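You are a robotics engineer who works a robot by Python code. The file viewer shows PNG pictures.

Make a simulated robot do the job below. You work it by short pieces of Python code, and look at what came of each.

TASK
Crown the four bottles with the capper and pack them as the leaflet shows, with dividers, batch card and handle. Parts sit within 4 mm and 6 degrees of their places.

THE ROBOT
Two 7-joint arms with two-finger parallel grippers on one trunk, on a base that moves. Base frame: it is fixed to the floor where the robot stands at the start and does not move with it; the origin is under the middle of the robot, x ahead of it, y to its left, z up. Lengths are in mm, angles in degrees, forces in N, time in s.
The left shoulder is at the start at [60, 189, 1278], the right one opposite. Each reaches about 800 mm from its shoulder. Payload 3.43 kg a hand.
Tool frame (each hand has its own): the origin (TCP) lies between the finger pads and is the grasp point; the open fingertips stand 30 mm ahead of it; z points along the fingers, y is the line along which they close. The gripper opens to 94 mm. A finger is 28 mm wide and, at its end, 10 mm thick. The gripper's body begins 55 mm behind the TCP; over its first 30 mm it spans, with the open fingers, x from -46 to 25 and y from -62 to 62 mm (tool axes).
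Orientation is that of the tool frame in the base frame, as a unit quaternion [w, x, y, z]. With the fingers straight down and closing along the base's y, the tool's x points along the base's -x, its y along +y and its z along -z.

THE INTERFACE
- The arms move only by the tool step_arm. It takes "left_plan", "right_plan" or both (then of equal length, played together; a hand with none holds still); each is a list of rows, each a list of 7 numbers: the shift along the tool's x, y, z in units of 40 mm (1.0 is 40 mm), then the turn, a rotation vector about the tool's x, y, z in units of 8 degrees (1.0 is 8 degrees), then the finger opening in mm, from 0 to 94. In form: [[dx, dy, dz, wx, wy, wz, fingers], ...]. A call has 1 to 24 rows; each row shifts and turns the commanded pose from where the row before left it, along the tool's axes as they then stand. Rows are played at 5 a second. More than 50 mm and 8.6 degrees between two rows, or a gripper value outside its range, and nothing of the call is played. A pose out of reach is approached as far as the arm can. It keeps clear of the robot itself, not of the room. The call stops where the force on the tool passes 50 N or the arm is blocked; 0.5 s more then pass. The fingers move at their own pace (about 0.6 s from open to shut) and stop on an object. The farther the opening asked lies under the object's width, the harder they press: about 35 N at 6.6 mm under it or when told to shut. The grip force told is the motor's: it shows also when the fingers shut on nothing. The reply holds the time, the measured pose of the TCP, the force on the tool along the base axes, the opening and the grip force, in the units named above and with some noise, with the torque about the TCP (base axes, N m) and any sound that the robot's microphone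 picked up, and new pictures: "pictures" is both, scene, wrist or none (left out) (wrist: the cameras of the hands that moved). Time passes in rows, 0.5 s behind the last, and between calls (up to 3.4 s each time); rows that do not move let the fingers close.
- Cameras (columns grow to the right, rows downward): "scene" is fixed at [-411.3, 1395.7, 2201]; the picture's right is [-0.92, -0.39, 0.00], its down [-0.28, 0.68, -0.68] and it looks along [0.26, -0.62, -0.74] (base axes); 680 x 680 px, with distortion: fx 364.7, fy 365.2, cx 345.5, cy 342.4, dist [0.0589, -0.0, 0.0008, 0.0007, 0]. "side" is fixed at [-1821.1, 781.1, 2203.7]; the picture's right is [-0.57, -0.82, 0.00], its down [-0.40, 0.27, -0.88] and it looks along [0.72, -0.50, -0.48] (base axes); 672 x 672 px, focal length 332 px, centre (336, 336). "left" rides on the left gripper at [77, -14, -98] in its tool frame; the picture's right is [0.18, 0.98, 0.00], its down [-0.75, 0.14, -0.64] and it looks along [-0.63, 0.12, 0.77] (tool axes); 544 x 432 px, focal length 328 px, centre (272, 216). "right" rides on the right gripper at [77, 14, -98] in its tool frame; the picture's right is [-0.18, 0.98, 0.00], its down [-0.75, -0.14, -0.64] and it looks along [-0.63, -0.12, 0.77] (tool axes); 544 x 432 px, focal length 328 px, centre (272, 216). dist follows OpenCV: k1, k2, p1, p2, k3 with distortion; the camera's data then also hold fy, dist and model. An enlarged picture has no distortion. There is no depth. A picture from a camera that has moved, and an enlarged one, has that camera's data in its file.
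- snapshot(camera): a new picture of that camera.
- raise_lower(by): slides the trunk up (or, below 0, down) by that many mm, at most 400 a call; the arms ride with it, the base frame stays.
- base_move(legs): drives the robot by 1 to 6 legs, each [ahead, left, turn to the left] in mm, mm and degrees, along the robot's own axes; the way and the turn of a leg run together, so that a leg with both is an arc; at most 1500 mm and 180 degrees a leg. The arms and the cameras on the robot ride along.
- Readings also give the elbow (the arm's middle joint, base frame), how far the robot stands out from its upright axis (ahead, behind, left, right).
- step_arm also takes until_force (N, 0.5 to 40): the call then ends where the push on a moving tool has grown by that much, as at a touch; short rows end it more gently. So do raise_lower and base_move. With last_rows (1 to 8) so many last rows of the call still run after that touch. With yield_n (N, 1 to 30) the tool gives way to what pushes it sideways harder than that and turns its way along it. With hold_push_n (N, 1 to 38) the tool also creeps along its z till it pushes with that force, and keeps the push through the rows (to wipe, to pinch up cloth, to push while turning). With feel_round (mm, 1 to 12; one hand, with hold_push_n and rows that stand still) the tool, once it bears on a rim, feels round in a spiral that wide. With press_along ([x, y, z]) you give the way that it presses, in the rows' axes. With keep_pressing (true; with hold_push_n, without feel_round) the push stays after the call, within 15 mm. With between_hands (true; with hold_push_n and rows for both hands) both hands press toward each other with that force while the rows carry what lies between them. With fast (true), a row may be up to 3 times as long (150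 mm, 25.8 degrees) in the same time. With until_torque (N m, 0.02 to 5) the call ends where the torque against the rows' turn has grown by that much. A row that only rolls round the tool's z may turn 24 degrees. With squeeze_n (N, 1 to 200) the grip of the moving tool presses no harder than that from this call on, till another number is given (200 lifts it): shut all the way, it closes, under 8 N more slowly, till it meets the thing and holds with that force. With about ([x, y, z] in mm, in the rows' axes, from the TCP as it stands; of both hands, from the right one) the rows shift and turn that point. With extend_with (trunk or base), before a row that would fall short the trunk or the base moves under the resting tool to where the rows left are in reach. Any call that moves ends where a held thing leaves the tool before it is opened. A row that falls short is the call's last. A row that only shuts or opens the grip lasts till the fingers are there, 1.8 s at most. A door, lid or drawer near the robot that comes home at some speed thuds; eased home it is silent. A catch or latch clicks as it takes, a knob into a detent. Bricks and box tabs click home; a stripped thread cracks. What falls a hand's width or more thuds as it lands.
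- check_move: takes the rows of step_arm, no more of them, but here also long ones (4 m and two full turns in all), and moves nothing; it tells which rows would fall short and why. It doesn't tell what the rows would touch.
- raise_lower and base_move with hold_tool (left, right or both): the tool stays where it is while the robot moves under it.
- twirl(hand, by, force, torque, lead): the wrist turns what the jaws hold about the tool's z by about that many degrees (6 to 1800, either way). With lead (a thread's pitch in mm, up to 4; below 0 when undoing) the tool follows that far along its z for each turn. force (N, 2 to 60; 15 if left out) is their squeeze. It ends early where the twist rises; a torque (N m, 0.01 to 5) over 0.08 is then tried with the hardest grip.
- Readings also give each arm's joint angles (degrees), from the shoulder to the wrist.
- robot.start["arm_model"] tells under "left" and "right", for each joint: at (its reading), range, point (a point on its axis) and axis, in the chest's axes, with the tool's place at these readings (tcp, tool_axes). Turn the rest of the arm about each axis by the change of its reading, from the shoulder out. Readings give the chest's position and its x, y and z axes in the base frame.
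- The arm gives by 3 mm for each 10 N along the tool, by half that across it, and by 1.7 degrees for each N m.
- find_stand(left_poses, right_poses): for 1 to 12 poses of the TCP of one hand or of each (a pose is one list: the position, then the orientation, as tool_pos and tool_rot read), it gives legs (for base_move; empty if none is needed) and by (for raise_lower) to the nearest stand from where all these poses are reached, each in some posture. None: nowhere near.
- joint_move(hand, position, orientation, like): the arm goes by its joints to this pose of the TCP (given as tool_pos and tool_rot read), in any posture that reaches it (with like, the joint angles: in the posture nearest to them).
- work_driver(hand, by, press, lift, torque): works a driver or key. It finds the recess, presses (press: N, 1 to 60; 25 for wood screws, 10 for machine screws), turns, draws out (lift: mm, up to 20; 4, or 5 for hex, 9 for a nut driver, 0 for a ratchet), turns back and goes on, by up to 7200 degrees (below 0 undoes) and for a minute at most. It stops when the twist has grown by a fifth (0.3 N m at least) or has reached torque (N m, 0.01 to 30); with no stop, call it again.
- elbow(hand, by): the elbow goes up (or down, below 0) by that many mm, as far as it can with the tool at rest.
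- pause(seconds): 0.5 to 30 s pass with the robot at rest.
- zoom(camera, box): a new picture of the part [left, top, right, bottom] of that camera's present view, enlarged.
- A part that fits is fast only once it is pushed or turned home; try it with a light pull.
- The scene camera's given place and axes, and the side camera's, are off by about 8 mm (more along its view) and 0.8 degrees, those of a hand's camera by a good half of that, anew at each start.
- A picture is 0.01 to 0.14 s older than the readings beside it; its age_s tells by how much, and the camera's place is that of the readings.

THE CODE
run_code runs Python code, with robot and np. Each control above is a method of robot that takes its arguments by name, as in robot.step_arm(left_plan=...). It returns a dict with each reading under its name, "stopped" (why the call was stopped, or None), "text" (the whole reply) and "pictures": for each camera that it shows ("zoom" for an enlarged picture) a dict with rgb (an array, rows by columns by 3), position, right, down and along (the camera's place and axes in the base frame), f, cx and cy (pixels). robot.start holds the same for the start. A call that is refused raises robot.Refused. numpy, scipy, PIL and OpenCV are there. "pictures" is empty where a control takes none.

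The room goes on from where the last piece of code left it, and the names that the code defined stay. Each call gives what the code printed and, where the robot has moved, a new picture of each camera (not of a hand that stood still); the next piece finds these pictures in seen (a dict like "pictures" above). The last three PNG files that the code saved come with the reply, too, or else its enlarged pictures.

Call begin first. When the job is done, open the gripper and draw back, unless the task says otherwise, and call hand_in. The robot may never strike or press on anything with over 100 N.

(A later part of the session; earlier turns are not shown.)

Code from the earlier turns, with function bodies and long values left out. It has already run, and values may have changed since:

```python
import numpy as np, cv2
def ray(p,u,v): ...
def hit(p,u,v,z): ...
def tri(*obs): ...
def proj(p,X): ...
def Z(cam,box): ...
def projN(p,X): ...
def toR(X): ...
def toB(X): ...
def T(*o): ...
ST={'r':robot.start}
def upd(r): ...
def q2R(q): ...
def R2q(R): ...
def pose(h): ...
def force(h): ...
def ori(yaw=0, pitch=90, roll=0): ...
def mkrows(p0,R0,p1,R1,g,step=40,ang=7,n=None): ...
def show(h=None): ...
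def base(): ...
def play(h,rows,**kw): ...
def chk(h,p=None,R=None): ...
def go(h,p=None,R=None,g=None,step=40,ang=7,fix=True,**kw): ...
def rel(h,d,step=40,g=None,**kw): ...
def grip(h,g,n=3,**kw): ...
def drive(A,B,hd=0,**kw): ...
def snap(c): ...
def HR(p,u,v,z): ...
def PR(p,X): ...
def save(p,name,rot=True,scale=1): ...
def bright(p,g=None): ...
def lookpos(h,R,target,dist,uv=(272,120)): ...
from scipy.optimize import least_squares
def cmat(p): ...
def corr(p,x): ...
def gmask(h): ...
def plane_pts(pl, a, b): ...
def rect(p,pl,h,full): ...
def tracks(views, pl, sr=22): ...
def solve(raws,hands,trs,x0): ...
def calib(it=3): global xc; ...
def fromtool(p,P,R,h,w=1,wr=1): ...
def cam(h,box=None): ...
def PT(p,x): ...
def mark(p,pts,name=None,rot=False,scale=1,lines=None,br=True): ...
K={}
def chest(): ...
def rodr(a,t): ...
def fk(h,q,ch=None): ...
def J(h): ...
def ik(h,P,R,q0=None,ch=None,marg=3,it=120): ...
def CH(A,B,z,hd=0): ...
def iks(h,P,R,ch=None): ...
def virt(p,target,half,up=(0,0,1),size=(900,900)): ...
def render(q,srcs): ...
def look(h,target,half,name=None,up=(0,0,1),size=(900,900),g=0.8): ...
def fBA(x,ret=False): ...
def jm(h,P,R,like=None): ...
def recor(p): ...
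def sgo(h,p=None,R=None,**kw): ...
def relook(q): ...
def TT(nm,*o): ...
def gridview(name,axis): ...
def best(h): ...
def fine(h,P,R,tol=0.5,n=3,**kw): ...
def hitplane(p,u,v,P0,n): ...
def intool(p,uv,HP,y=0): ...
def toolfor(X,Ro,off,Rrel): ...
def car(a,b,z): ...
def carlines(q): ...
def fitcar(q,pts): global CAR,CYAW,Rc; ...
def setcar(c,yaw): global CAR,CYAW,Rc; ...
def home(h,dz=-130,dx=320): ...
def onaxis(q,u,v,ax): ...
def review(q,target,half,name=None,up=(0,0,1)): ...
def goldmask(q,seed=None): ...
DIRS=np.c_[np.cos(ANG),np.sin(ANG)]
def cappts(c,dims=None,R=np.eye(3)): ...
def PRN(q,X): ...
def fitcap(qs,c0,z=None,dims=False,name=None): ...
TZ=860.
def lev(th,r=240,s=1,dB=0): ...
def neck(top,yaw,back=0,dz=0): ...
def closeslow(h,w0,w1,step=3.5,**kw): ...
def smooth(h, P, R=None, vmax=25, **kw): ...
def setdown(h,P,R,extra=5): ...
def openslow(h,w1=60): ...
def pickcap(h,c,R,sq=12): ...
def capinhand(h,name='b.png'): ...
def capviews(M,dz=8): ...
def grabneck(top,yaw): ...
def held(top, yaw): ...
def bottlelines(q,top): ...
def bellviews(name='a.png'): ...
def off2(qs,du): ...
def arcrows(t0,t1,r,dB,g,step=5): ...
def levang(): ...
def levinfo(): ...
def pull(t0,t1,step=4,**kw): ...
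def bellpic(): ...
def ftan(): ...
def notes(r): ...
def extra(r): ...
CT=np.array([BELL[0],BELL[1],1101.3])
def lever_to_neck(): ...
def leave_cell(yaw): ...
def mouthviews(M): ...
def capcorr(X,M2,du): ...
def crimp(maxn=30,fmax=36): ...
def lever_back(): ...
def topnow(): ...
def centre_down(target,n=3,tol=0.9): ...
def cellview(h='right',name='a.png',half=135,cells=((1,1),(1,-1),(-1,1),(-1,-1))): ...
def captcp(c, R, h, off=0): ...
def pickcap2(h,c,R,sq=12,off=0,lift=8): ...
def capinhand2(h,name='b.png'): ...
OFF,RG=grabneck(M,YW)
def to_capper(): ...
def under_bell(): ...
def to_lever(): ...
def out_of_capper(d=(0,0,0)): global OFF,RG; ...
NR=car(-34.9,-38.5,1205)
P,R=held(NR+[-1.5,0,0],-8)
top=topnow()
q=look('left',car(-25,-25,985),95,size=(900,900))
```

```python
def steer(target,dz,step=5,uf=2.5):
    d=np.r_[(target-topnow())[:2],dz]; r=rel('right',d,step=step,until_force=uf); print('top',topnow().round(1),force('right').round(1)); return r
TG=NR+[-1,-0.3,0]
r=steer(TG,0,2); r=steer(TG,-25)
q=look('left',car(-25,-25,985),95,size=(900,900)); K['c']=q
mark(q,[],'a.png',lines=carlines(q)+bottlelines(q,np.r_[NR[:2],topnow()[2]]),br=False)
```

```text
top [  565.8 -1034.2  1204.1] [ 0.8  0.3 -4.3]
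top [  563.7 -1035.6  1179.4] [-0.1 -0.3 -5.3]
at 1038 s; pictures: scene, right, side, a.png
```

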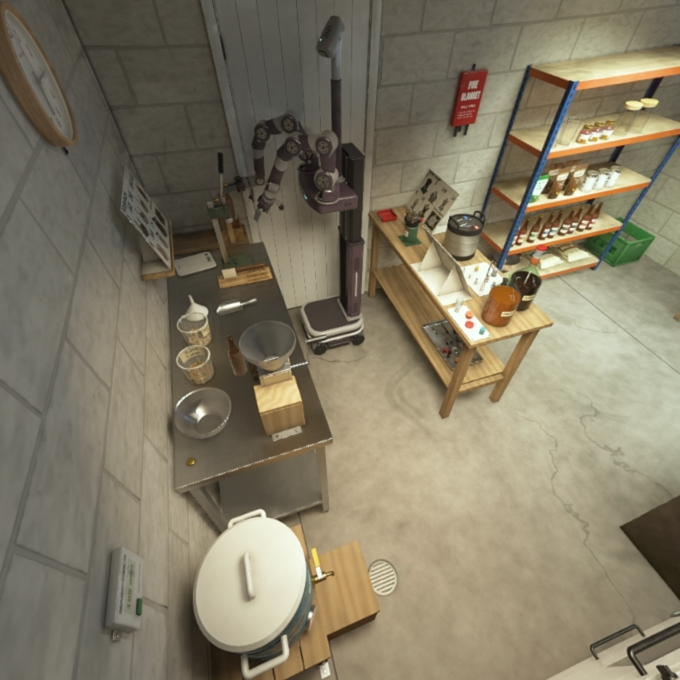

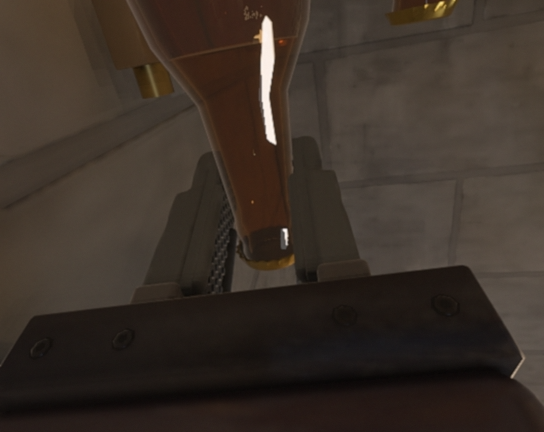

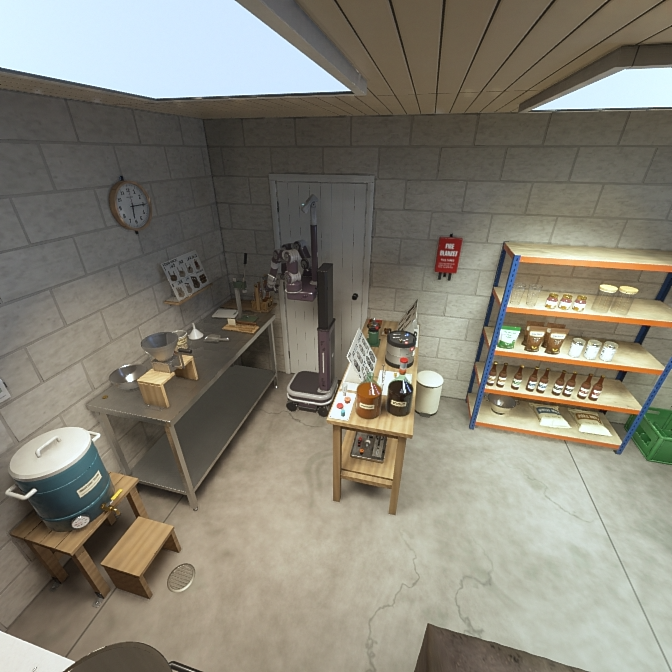

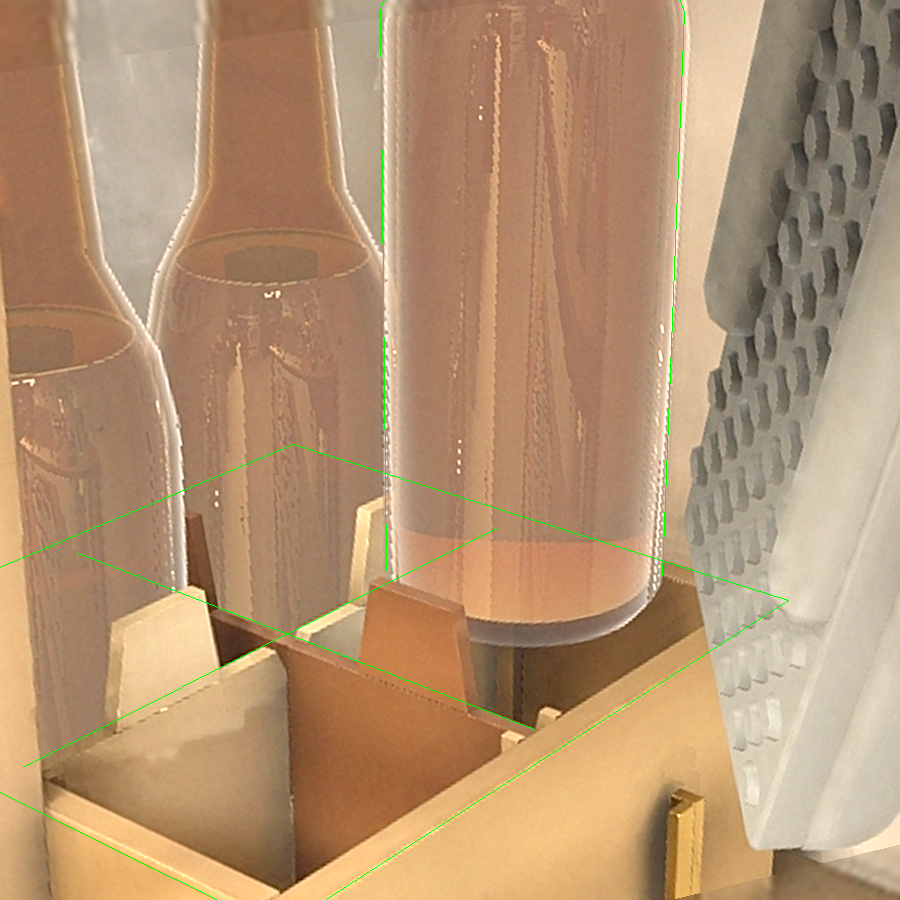

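```python
r=steer(TG,-35)
if not r['stopped']: r=steer(TG,-38)
if not r['stopped']: r=steer(TG,-12,1.5,4)
if topnow()[2]<1101: centre_down(TG,n=2,tol=1.3)
q=look('left',car(-25,-25,985),110,size=(900,900)); K['c']=q
mark(q,[],'a.png',lines=carlines(q)+bottlelines(q,np.r_[NR[:2],1098]),br=False)
```

```text
top [  563.3 -1037.   1143.7] [ 0.1 -0.1 -5.7]
top [  563.6 -1036.   1107.1] [ 0.1 -0.1 -4.9]
  >> stopped in row 9 (right hand): the force on the tool changed by as much as was asked; the commanded pose now l | 
top [  563.3 -1035.3  1098.4] [ 1.8 -0.1 -3.7]
top [  563.3 -1035.3  1098.4] err [ 0.3 -0.6  0. ]
top [  563.3 -1035.3  1098.4] [ 1.8 -0.1 -3.7]
at 1045 s; pictures: scene, right, side, a.png
```

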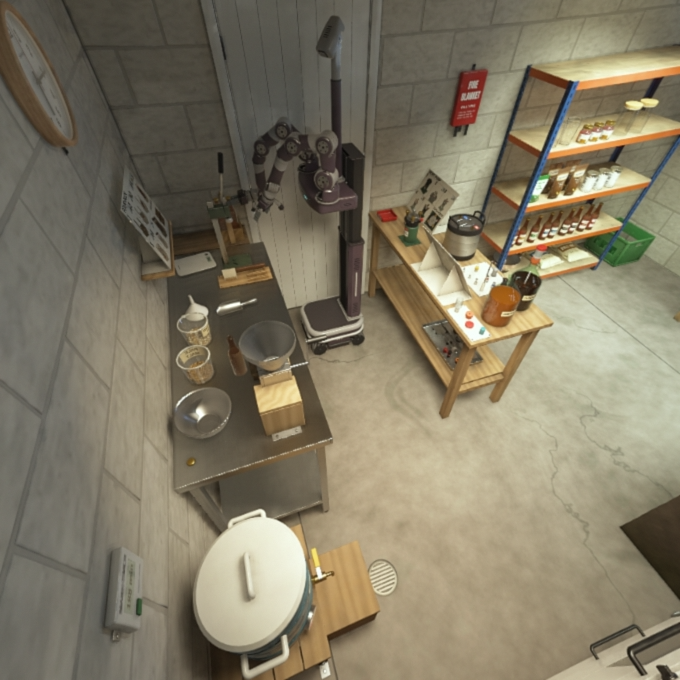

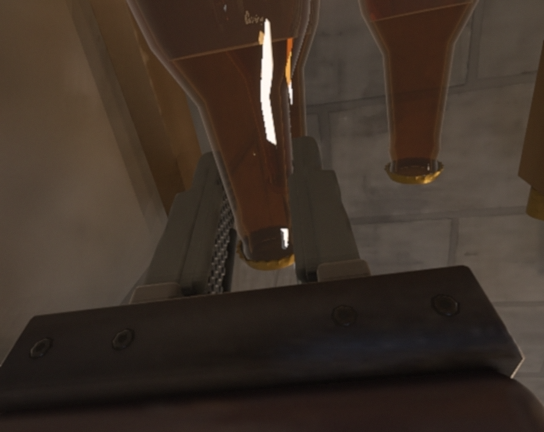

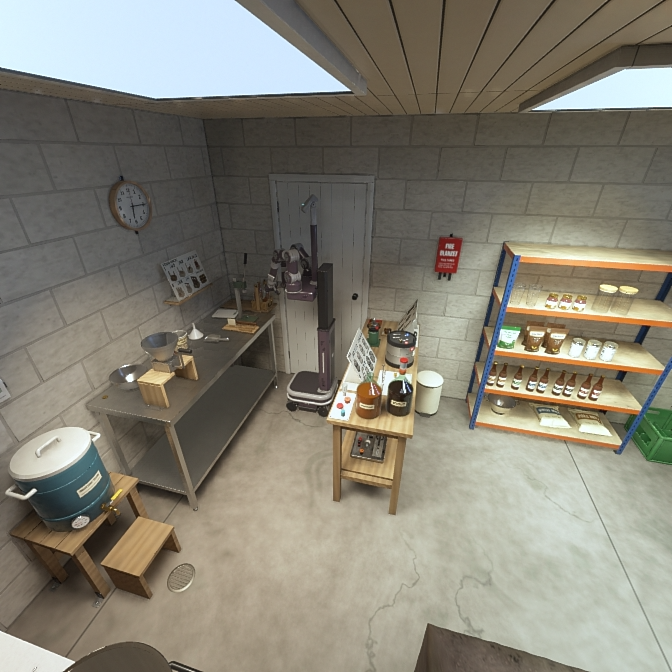

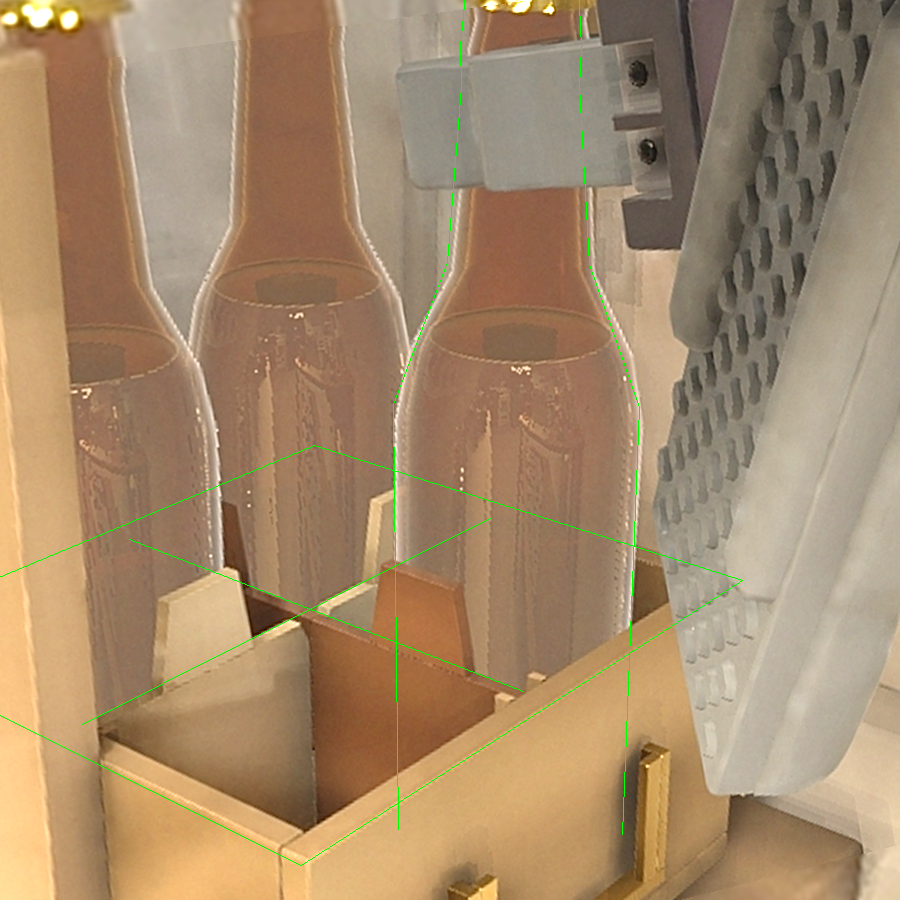

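```python
openslow('right',46); leave_cell(-8)
sgo('right',[450,-930,1180],ori(0,12),fix=False,g=60)
K['h1']=look('left',car(-78,0,905),60,'a.png',size=(1000,900))
show()
```

```text
left p [ 401.5 -760.3 1110.5] z [ 0.36 -0.36 -0.86] y [ 0.7   0.71 -0.  ] F [ 0.  -0.6  0.7] w 93.7 gf 0.1 J [-35, -2, 87, 68, 119, 6, -127]
right p [ 452.  -929.5 1176.1] z [ 0.98 -0.01 -0.21] y [ 0.01  1.   -0.  ] F [ 0.4 -0.3 -0.2] w 60.1 gf 0.0 J [14, 15, 75, 100, -13, -88, -2]
at 1052 s; pictures: scene, right, side, a.png
```

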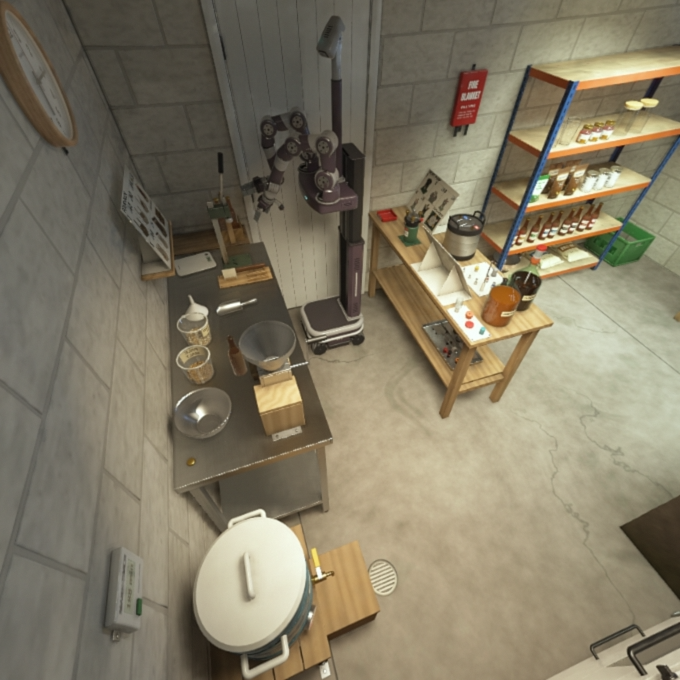

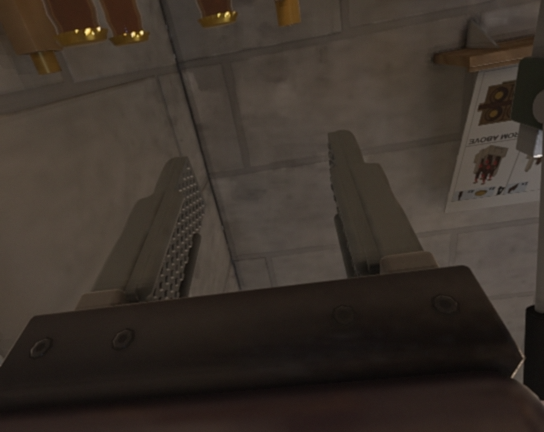

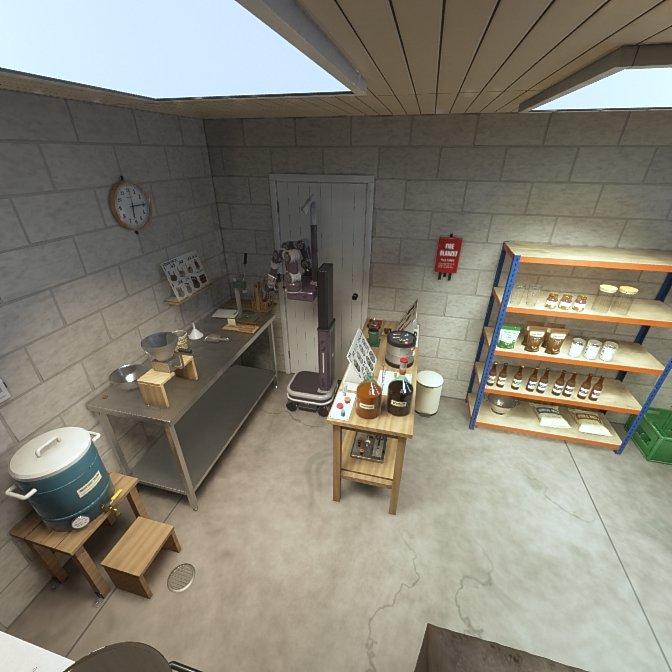

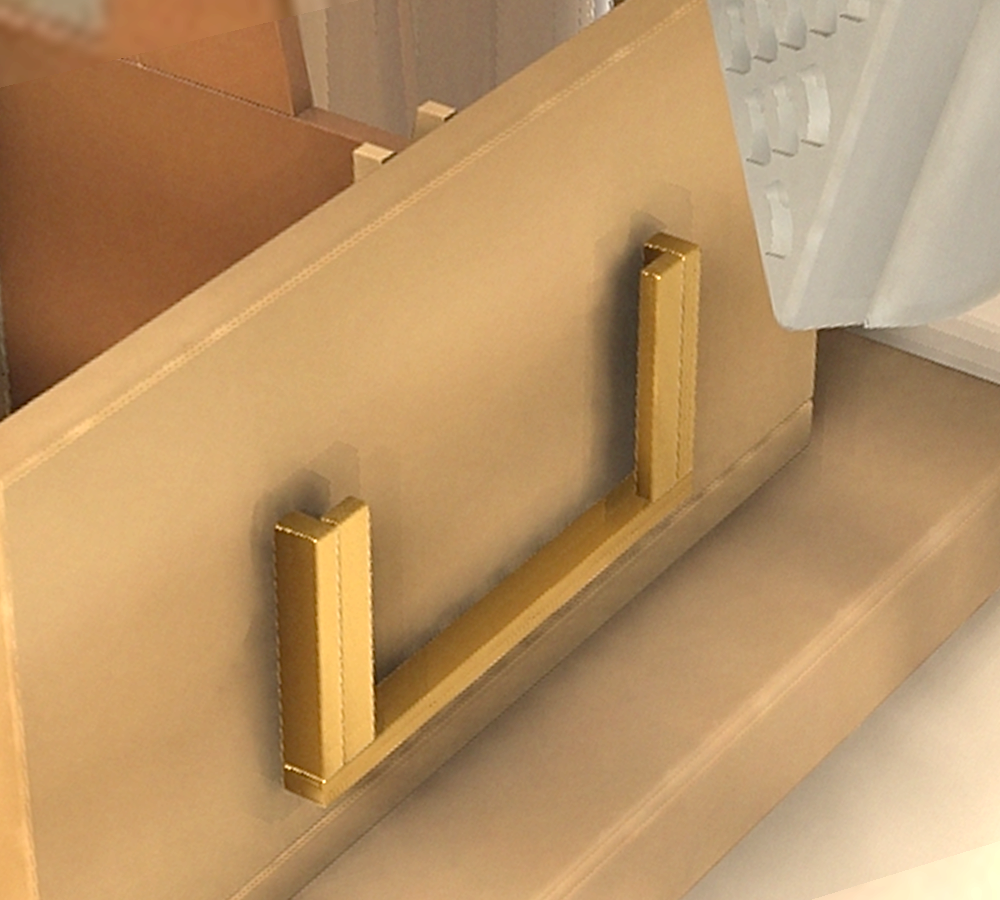

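```python
sgo('left',[430,-520,1170],ori(-50,62),fix=False); home('left')
drive(-30,-700); drive(-30,-560)
home('right')
drive(-30,520)
show()
# reach study for cap B
cB=np.array([962,545,860.])
for bA in (130,150):
  for cz in (1150,1200,1250,1300):
    ch=CH(bA,600,cz,-90); out=[]
    for pit in (60,65,70,75,80):
        R=ori(0,pit); P=captcp(cB,R,0,8)
        q_,e=ik('left',P,R,[90,60,20,20,0,30,0],ch); out.append((pit,round(e,1),q_.round().astype(int).tolist() if e<1 else ''))
    print(bA,cz,out)
```

```text
base [ -32.07 -700.06] 0.29999999999999716 chest z 1376.2 trunk [-948.0, 42.0] t 1057.9
base [ -33.28 -561.97] 0.10000000000000142 chest z 1375.9 trunk [-948.0, 42.0] t 1059.7
right p [ 292.9 -747.4 1245.3] z [ 0.  0. -1.] y [-0.  1.  0.] F [-0.7  0.1  0. ] w 60.1 gf 0.1 J [0, -1, 26, 125, 0, 30, 0]
base [-38.15 507.75] 1.5 chest z 1378.2 trunk [-951.0, 39.0] t 1067.9
left p [ 279.4  711.7 1248.5] z [-0.  0. -1.] y [-0.02  1.    0.  ] F [0.1 0.6 0.5] w 93.7 gf 0.1 J [1, 10, 6, 136, 0, 28, 0]
right p [ 289.   332.6 1246.7] z [-0. -0. -1.] y [-0.03  1.   -0.  ] F [ 0.6  0.5 -0.1] w 60.1 gf 0.2 J [0, -1, 26, 125, 0, 30, 0]
130 1150 [(60, np.float64(0.0), [90, 57, 37, 29, 0, 27, -1]), (65, np.float64(0.0), [90, 63, 30, 26, 0, 36, -1]), (70, np.float64(0.1), [90, 72, 20, 21, 0, 47, 0]), (75, np.float64(4.1), ''), (80, np.float64(20.5), '')]
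130 1200 [(60, np.float64(0.0), [90, 66, 35, 25, 0, 24, -1]), (65, np.float64(0.1), [90, 72, 27, 22, 0, 34, -1]), (70, np.float64(0.0), [90, 83, 15, 17, 0, 45, 0]), (75, np.float64(5.8), ''), (80, np.float64(21.7), '')]
130 1250 [(60, np.float64(0.2), [90, 77, 29, 20, 0, 23, -1]), (65, np.float64(0.0), [90, 85, 19, 17, 0, 33, -1]), (70, np.float64(0.3), [90, 105, -10, 18, 0, 47, 0]), (75, np.float64(15.8), ''), (80, np.float64(28.3), '')]
130 1300 [(60, np.float64(0.2), [90, 94, 18, 14, 0, 24, -1]), (65, np.float64(0.7), [90, 112, -12, 20, 0, 36, -1]), (70, np.float64(14.7), ''), (75, np.float64(31.2), ''), (80, np.float64(42.1), '')]
150 1150 [(60, np.float64(0.0), [90, 50, 44, 33, 0, 23, -1]), (65, np.float64(0.0), [90, 55, 38, 31, 0, 32, -1]), (70, np.float64(0.0), [90, 62, 30, 27, 0, 41, 0]), (75, np.float64(0.1), [90, 71, 20, 22, 0, 52, 0]), (80, np.float64(9.4), '')]
150 1200 [(60, np.float64(0.1), [90, 59, 42, 29, 0, 20, -1]), (65, np.float64(0.0), [90, 64, 35, 27, 0, 29, -1]), (70, np.float64(0.1), [90, 71, 27, 24, 0, 38, -1]), (75, np.float64(0.0), [90, 81, 16, 19, 0, 50, 0]), (80, np.float64(9.1), '')]
150 1250 [(60, np.float64(0.2), [90, 69, 38, 24, 1, 18, -1]), (65, np.float64(0.2), [90, 74, 31, 22, 0, 27, -1]), (70, np.float64(0.0), [90, 82, 21, 19, 0, 38, -1]), (75, np.float64(0.2), [90, 99, -1, 15, 0, 52, 0]), (80, np.float64(13.7), '')]
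150 1300 [(60, np.float64(0.1), [90, 83, 31, 19, 1, 18, -1]), (65, np.float64(0.1), [90, 89, 21, 16, 0, 28, -1]), (70, np.float64(0.1), [90, 103, 2, 14, 0, 41, -1]), (75, np.float64(12.9), ''), (80, np.float64(26.1), '')]
at 1068 s; pictures: scene, right, left, side
```

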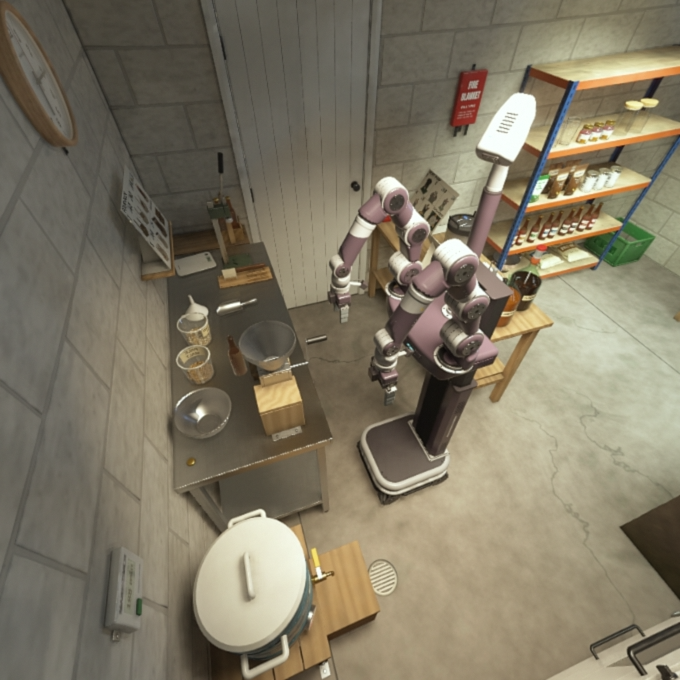

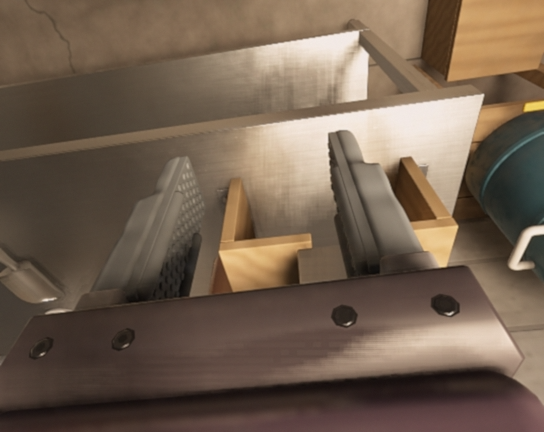

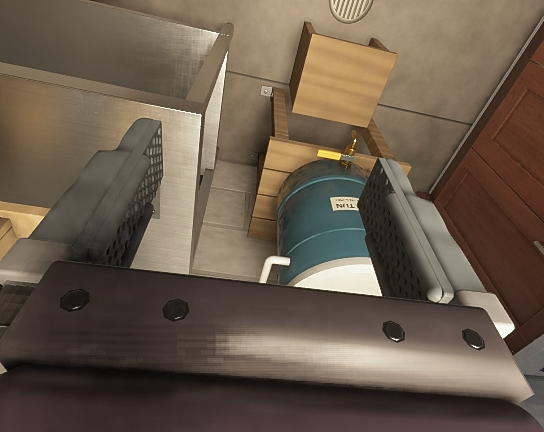

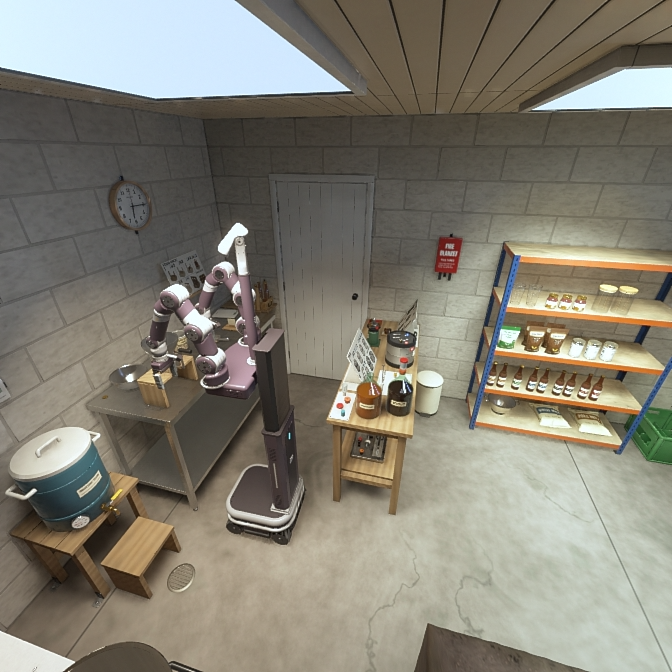

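```python
sgo('left',[380,740,1330],ori(-25,72),fix=False)
K['s1']=look('left',[700,480,1050],330,'a.png',size=(1100,900))
K['cb']=look('left',cB,70,'c.png',up=(1,0,0),size=(600,600))
sgo('left',[330,560,1380],ori(-20,72),fix=False)
K['s2']=look('left',[640,450,1080],300,'b.png',size=(1100,900))
show('left')
```

```text
left p [ 331.5  559.8 1379.9] z [ 0.29 -0.1  -0.95] y [0.34 0.94 0.  ] F [-0.1  0.1 -0.5] w 93.7 gf 0.1 J [-26, 1, -3, 125, -3, 39, 7]
at 1071 s; pictures: scene, left, side, a.png, c.png, b.png
```

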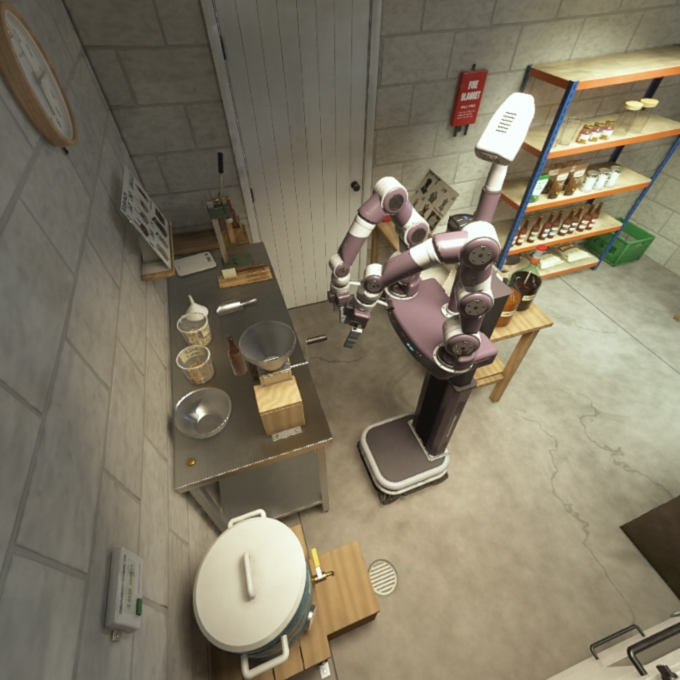

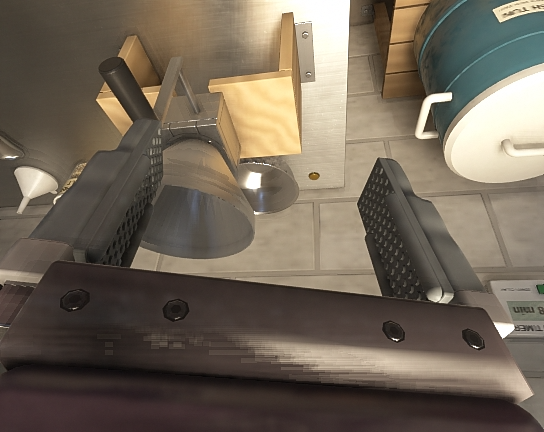

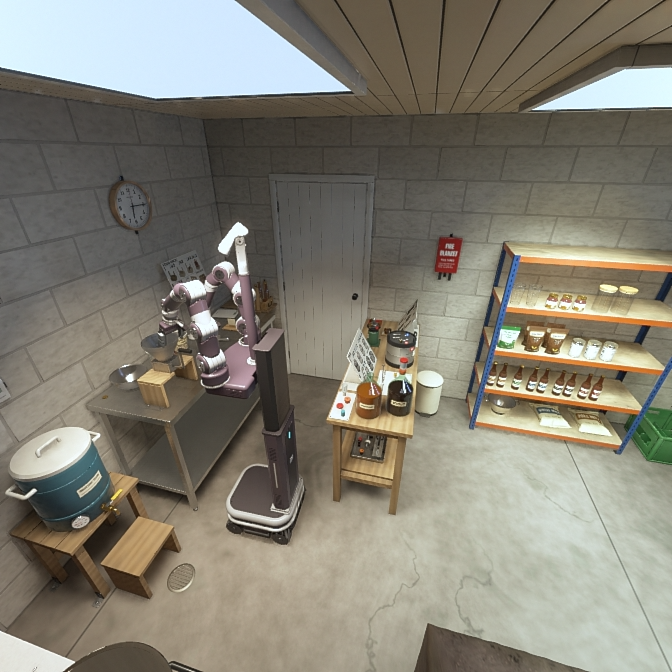

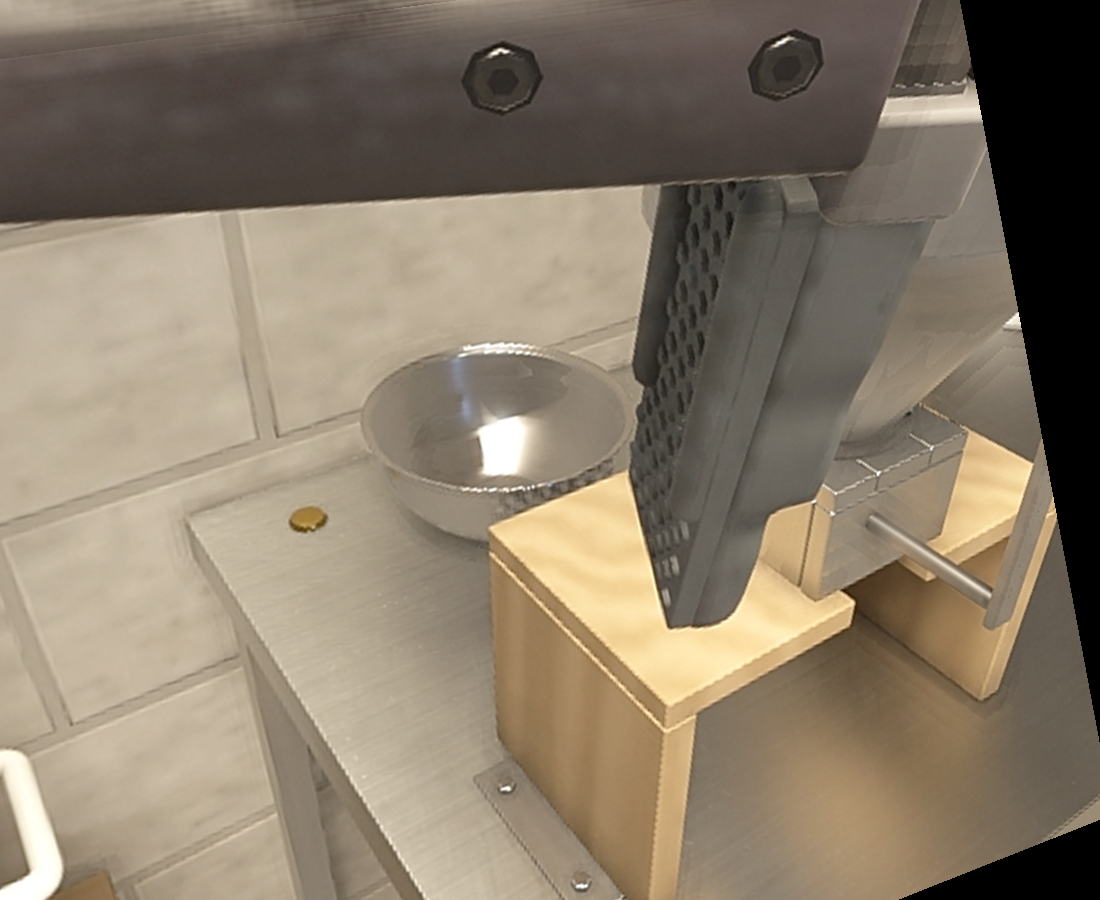

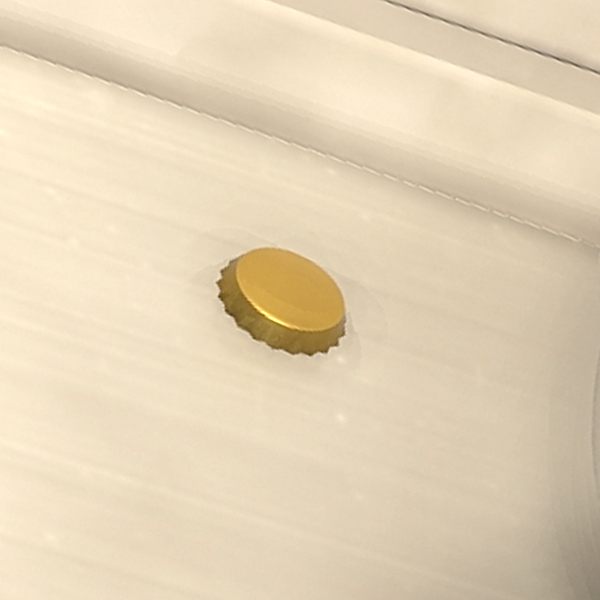

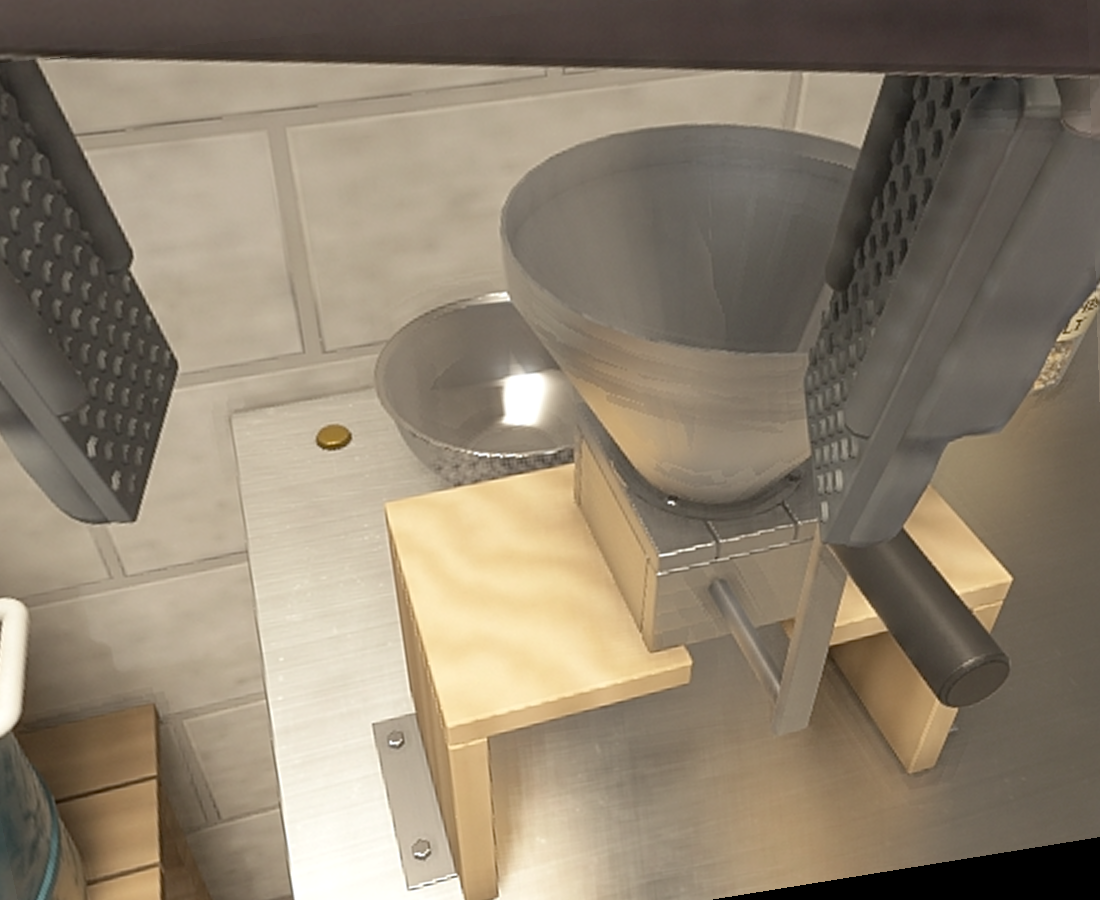

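```python
cB=fitcap([K['cb']],cB,z=TZ)
TT('capB',('s1',308,519),('s2',334,436))
TT('stand back top',('s1',490,528),('s2',386,505))
TT('stand front top',('s1',668,707),('s2',449,728))
TT('shaft root',('s1',872,521),('s2',715,586))
TT('table back corner',('s1',188,517),('s2',232,413))
q=K['s2']
for uv in [(501,215),(700,124),(760,352),(560,300)]:
    print([ (z,HR(q,*uv,z)[:2].round().tolist()) for z in (1200,1215,1230)])
print('crank end',[(z,HR(q,978,680,z)[:2].round().tolist()) for z in (1170,1187,1200)])
print('bowl left',[(z,HR(q,375,375,z)[:2].round().tolist(),HR(K['s1'],361,420,z)[:2].round().tolist()) for z in (930,950,970)])
print(ST['r']['stands out'])
sc=snap('scene'); save(Z('scene',[330,370,490,530]),'a.png',False)
```

```text
cap [957.82 549.86 860.  ] None rms 0.57
capB [968.6 546.1 854.3] [0.8 0.8]
stand back top [ 674.8  538.5 1033.2] [0.1 0.1]
stand front top [ 516.9  539.6 1031.8] [0.2 0.2]
shaft root [ 523.5  404.9 1077.2] [0.3 0.3]
table back corner [1028.8  629.7  855. ] [1. 1.]
[(1200, [686.0, 461.0]), (1215, [659.0, 468.0]), (1230, [631.0, 476.0])]
[(1200, [757.0, 321.0]), (1215, [725.0, 336.0]), (1230, [694.0, 352.0])]
[(1200, [539.0, 391.0]), (1215, [520.0, 403.0]), (1230, [501.0, 414.0])]
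[(1200, [602.0, 458.0]), (1215, [580.0, 465.0]), (1230, [557.0, 473.0])]
crank end [(1170, [385.0, 385.0]), (1187, [376.0, 397.0]), (1200, [368.0, 406.0])]
bowl left [(930, [945.0, 506.0], [972.0, 486.0]), (950, [917.0, 509.0], [942.0, 498.0]), (970, [890.0, 512.0], [913.0, 510.0])]
[412.0, 256.0, 277.0, 263.0]
at 1071 s; pictures: a.png
```

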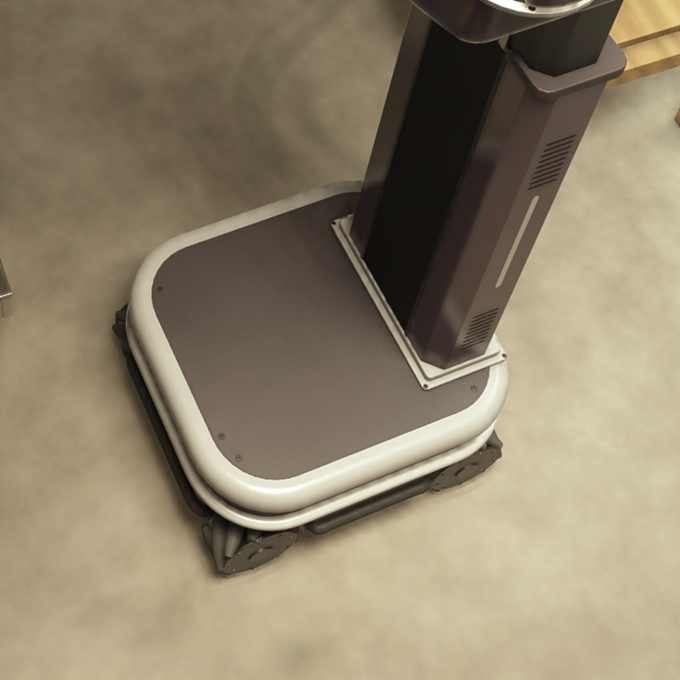

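```python
obs=[('s1',361,420),('s1',500,343),('s1',500,492),('s1',400,366),('s1',410,477),('s1',600,368),('s2',375,375),('s2',480,295),('s2',500,457),('s2',400,330),('s2',420,435)]
def f(x): return [np.linalg.norm(HR(K[k],u,v,x[2])[:2]-x[:2])-x[3] for k,u,v in obs]
s=least_squares(f,[900,400,960,110]); BOWL=s.x; print(BOWL,s.fun.round(1))
ring=np.c_[BOWL[0]+BOWL[3]*DIRS[:,0],BOWL[1]+BOWL[3]*DIRS[:,1],np.full(72,BOWL[2])]
save(np.hstack([mark(K[k],[],lines=[PRN(K[k],ring)],br=False)[250:600,250:700] for k in ('s1','s2')]),'a.png',False,scale=1.5)
def handpts(P,R,yw=50):
    pts=[]
    for z in np.arange(-55,-205,-8):
        for x in np.linspace(-46,25 if z>-85 else 46,8):
            for y in (-yw,yw): pts.append((x,y,z))
        for y in np.linspace(-yw,yw,8):
            for x in (-46,25 if z>-85 else 46): pts.append((x,y,z))
    for x in (46,70,105):
        for y in (-40,12):
            for z in (-90,-130): pts.append((x,y,z))
    for z in np.arange(30,-56,-8):
        for x in (-14,14):
            for y in (-1,1): pts.append((x,y*(23+(10 if z>0 else 20)),z))
    return np.array(pts)@R.T+P
def bowlclear(pts):
    r=np.linalg.norm(pts[:,:2]-BOWL[:2],axis=1); h=np.clip((BOWL[2]-pts[:,2])/(BOWL[2]-TZ),0,1); rb=BOWL[3]*np.sqrt(1-0.75*h**2)
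    return np.hypot(np.maximum(r-rb,0),np.maximum(pts[:,2]-BOWL[2],0)).min()
for yaw in (0,-15,-30,-45,-60,-75):
    row=[]
    for pit in (60,65,70,75):
        R=ori(yaw,pit); P=captcp(cB,R,0,8); es=[]
        for cz in (1180,1220):
            q_,e=ik('left',P,R,[84,70,25,20,-yaw*0.5,35,0],CH(145,630,cz,-84)); es.append(round(float(e),1))
        row.append((pit,round(float(bowlclear(handpts(P,R))),1),es))
    print(yaw,row)
```

```text
[897.79 396.96 947.32 113.08] [-2.4  1.2  1.2  0.8 -0.  -2.   0.5  0.9  0.9 -0.2 -0.8]
0 [(60, 0.0, [0.1, 0.1]), (65, 0.0, [0.2, 0.0]), (70, 0.0, [0.0, 0.0]), (75, 0.0, [0.0, 0.1])]
-15 [(60, 0.8, [0.0, 0.0]), (65, 0.3, [0.0, 0.0]), (70, 0.2, [0.0, 0.0]), (75, 0.2, [0.0, 0.2])]
-30 [(60, 8.0, [0.2, 0.0]), (65, 6.1, [0.0, 0.0]), (70, 4.4, [0.0, 0.0]), (75, 3.0, [0.2, 0.2])]
-45 [(60, 14.3, [0.0, 0.0]), (65, 11.6, [0.0, 0.1]), (70, 8.1, [0.1, 0.1]), (75, 5.3, [2.9, 4.2])]
-60 [(60, 20.1, [0.2, 0.1]), (65, 16.0, [1.0, 2.2]), (70, 11.4, [6.1, 7.7]), (75, 7.7, [13.1, 14.1])]
-75 [(60, 27.7, [21.5, 22.3]), (65, 20.9, [21.4, 21.7]), (70, 14.7, [22.3, 22.3]), (75, 10.3, [24.4, 25.0])]
at 1071 s; pictures: a.png
```

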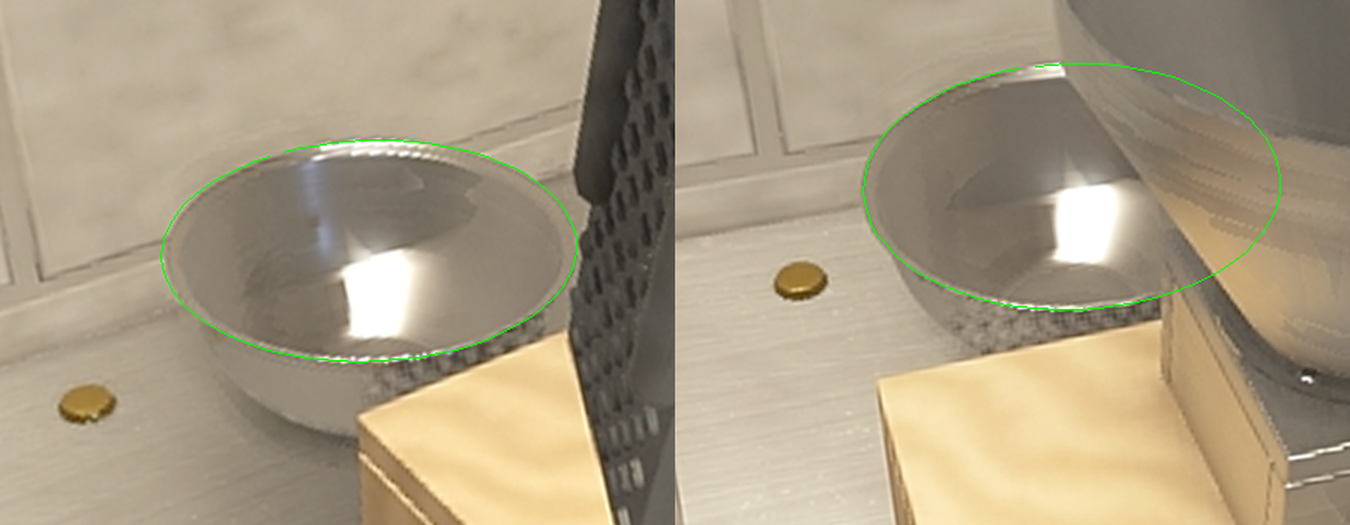

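```python
rel('right',[0,0,45])
sgo('left',[400,690,1340],ori(-10,72),fix=False,g=46)
drive(-10,630,1.5)
sgo('left',[460,700,1330],ori(-15,70),fix=False); show()
drive(-10,630,-84,hold_tool='left'); show(); print(ST['r']['stands out'])
```

```text
base [-10.3  627.45] 1.6000000000000014 chest z 1377.7 trunk [-951.0, 39.0] t 1075.7
left p [ 461.7  698.3 1331.4] z [ 0.33 -0.09 -0.94] y [ 0.26  0.96 -0.  ] F [-1.   0.1 -0.1] w 46.3 gf 0.1 J [-18, 17, 1, 111, -1, 31, 2]
right p [ 317.2  448.3 1290.7] z [ 0.  0. -1.] y [-0.03  1.    0.  ] F [0.2 0.8 0.2] w 60.1 gf 0.0 J [0, -6, 21, 124, 0, 40, 0]
base [-11.31 630.66] -84.7 chest z 1378.2 trunk [-951.0, 39.0] t 1089.7
left p [ 460.9  687.8 1333.1] z [ 0.33 -0.09 -0.94] y [0.28 0.96 0.  ] F [ 0.8  0.  -0.7] w 46.3 gf 0.1 J [115, -7, 11, 131, 26, 34, -67]
right p [-169.   292.3 1290.4] z [ 0. -0. -1.] y [1.   0.09 0.  ] F [-0.   0.1  1. ] w 60.1 gf 0.0 J [0, -6, 21, 124, 0, 40, 0]
[367.0, 250.0, 508.0, 267.0]
at 1090 s; pictures: scene, right, left, side
```

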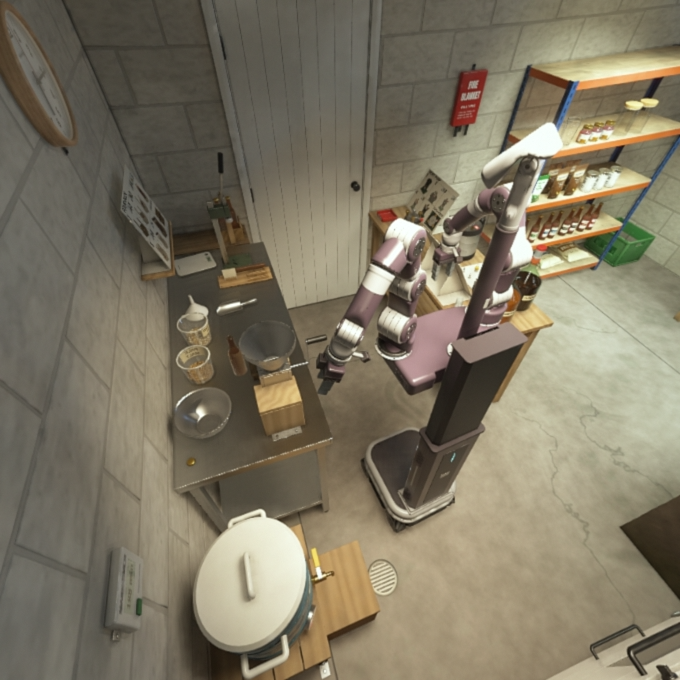

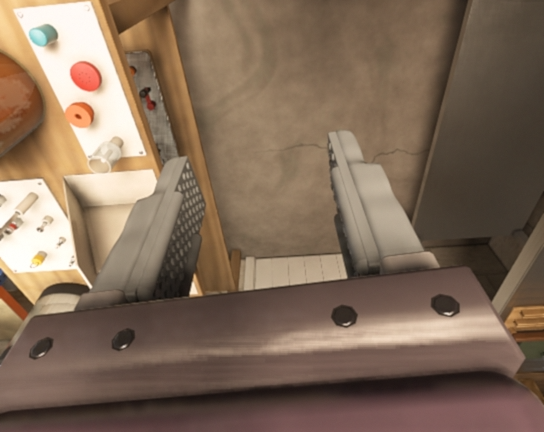

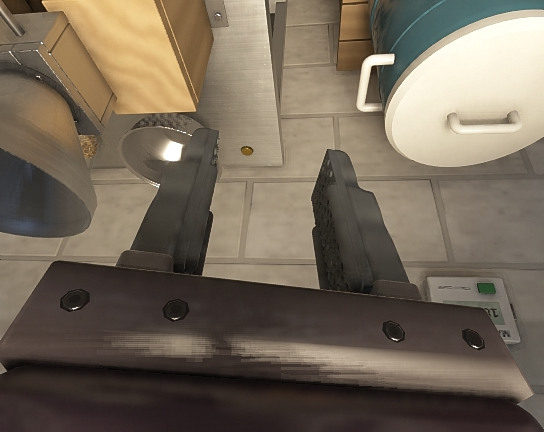

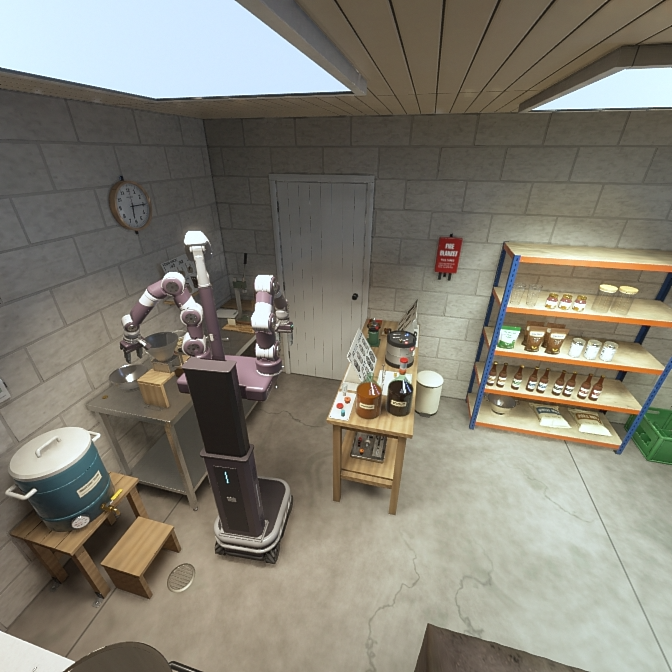

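```python
sgo('left',[610,650,1300],ori(-15,68),fix=False); show('left')
drive(95,628,-84.5)
save(Z('scene',[270,430,450,610]),'a.png',False); save(Z('side',[110,440,290,620]),'b.png',False)
```

```text
left p [ 610.5  647.7 1300.4] z [ 0.36 -0.1  -0.93] y [ 0.26  0.97 -0.  ] F [-0.5 -0.5  0.3] w 46.3 gf 0.1 J [98, 16, 11, 108, 23, 28, -47]
base [ 96.81 626.55] -84.9 chest z 1377.7 trunk [-951.0, 39.0] t 1093.3
at 1093 s; pictures: scene, right, left, side, a.png, b.png
```

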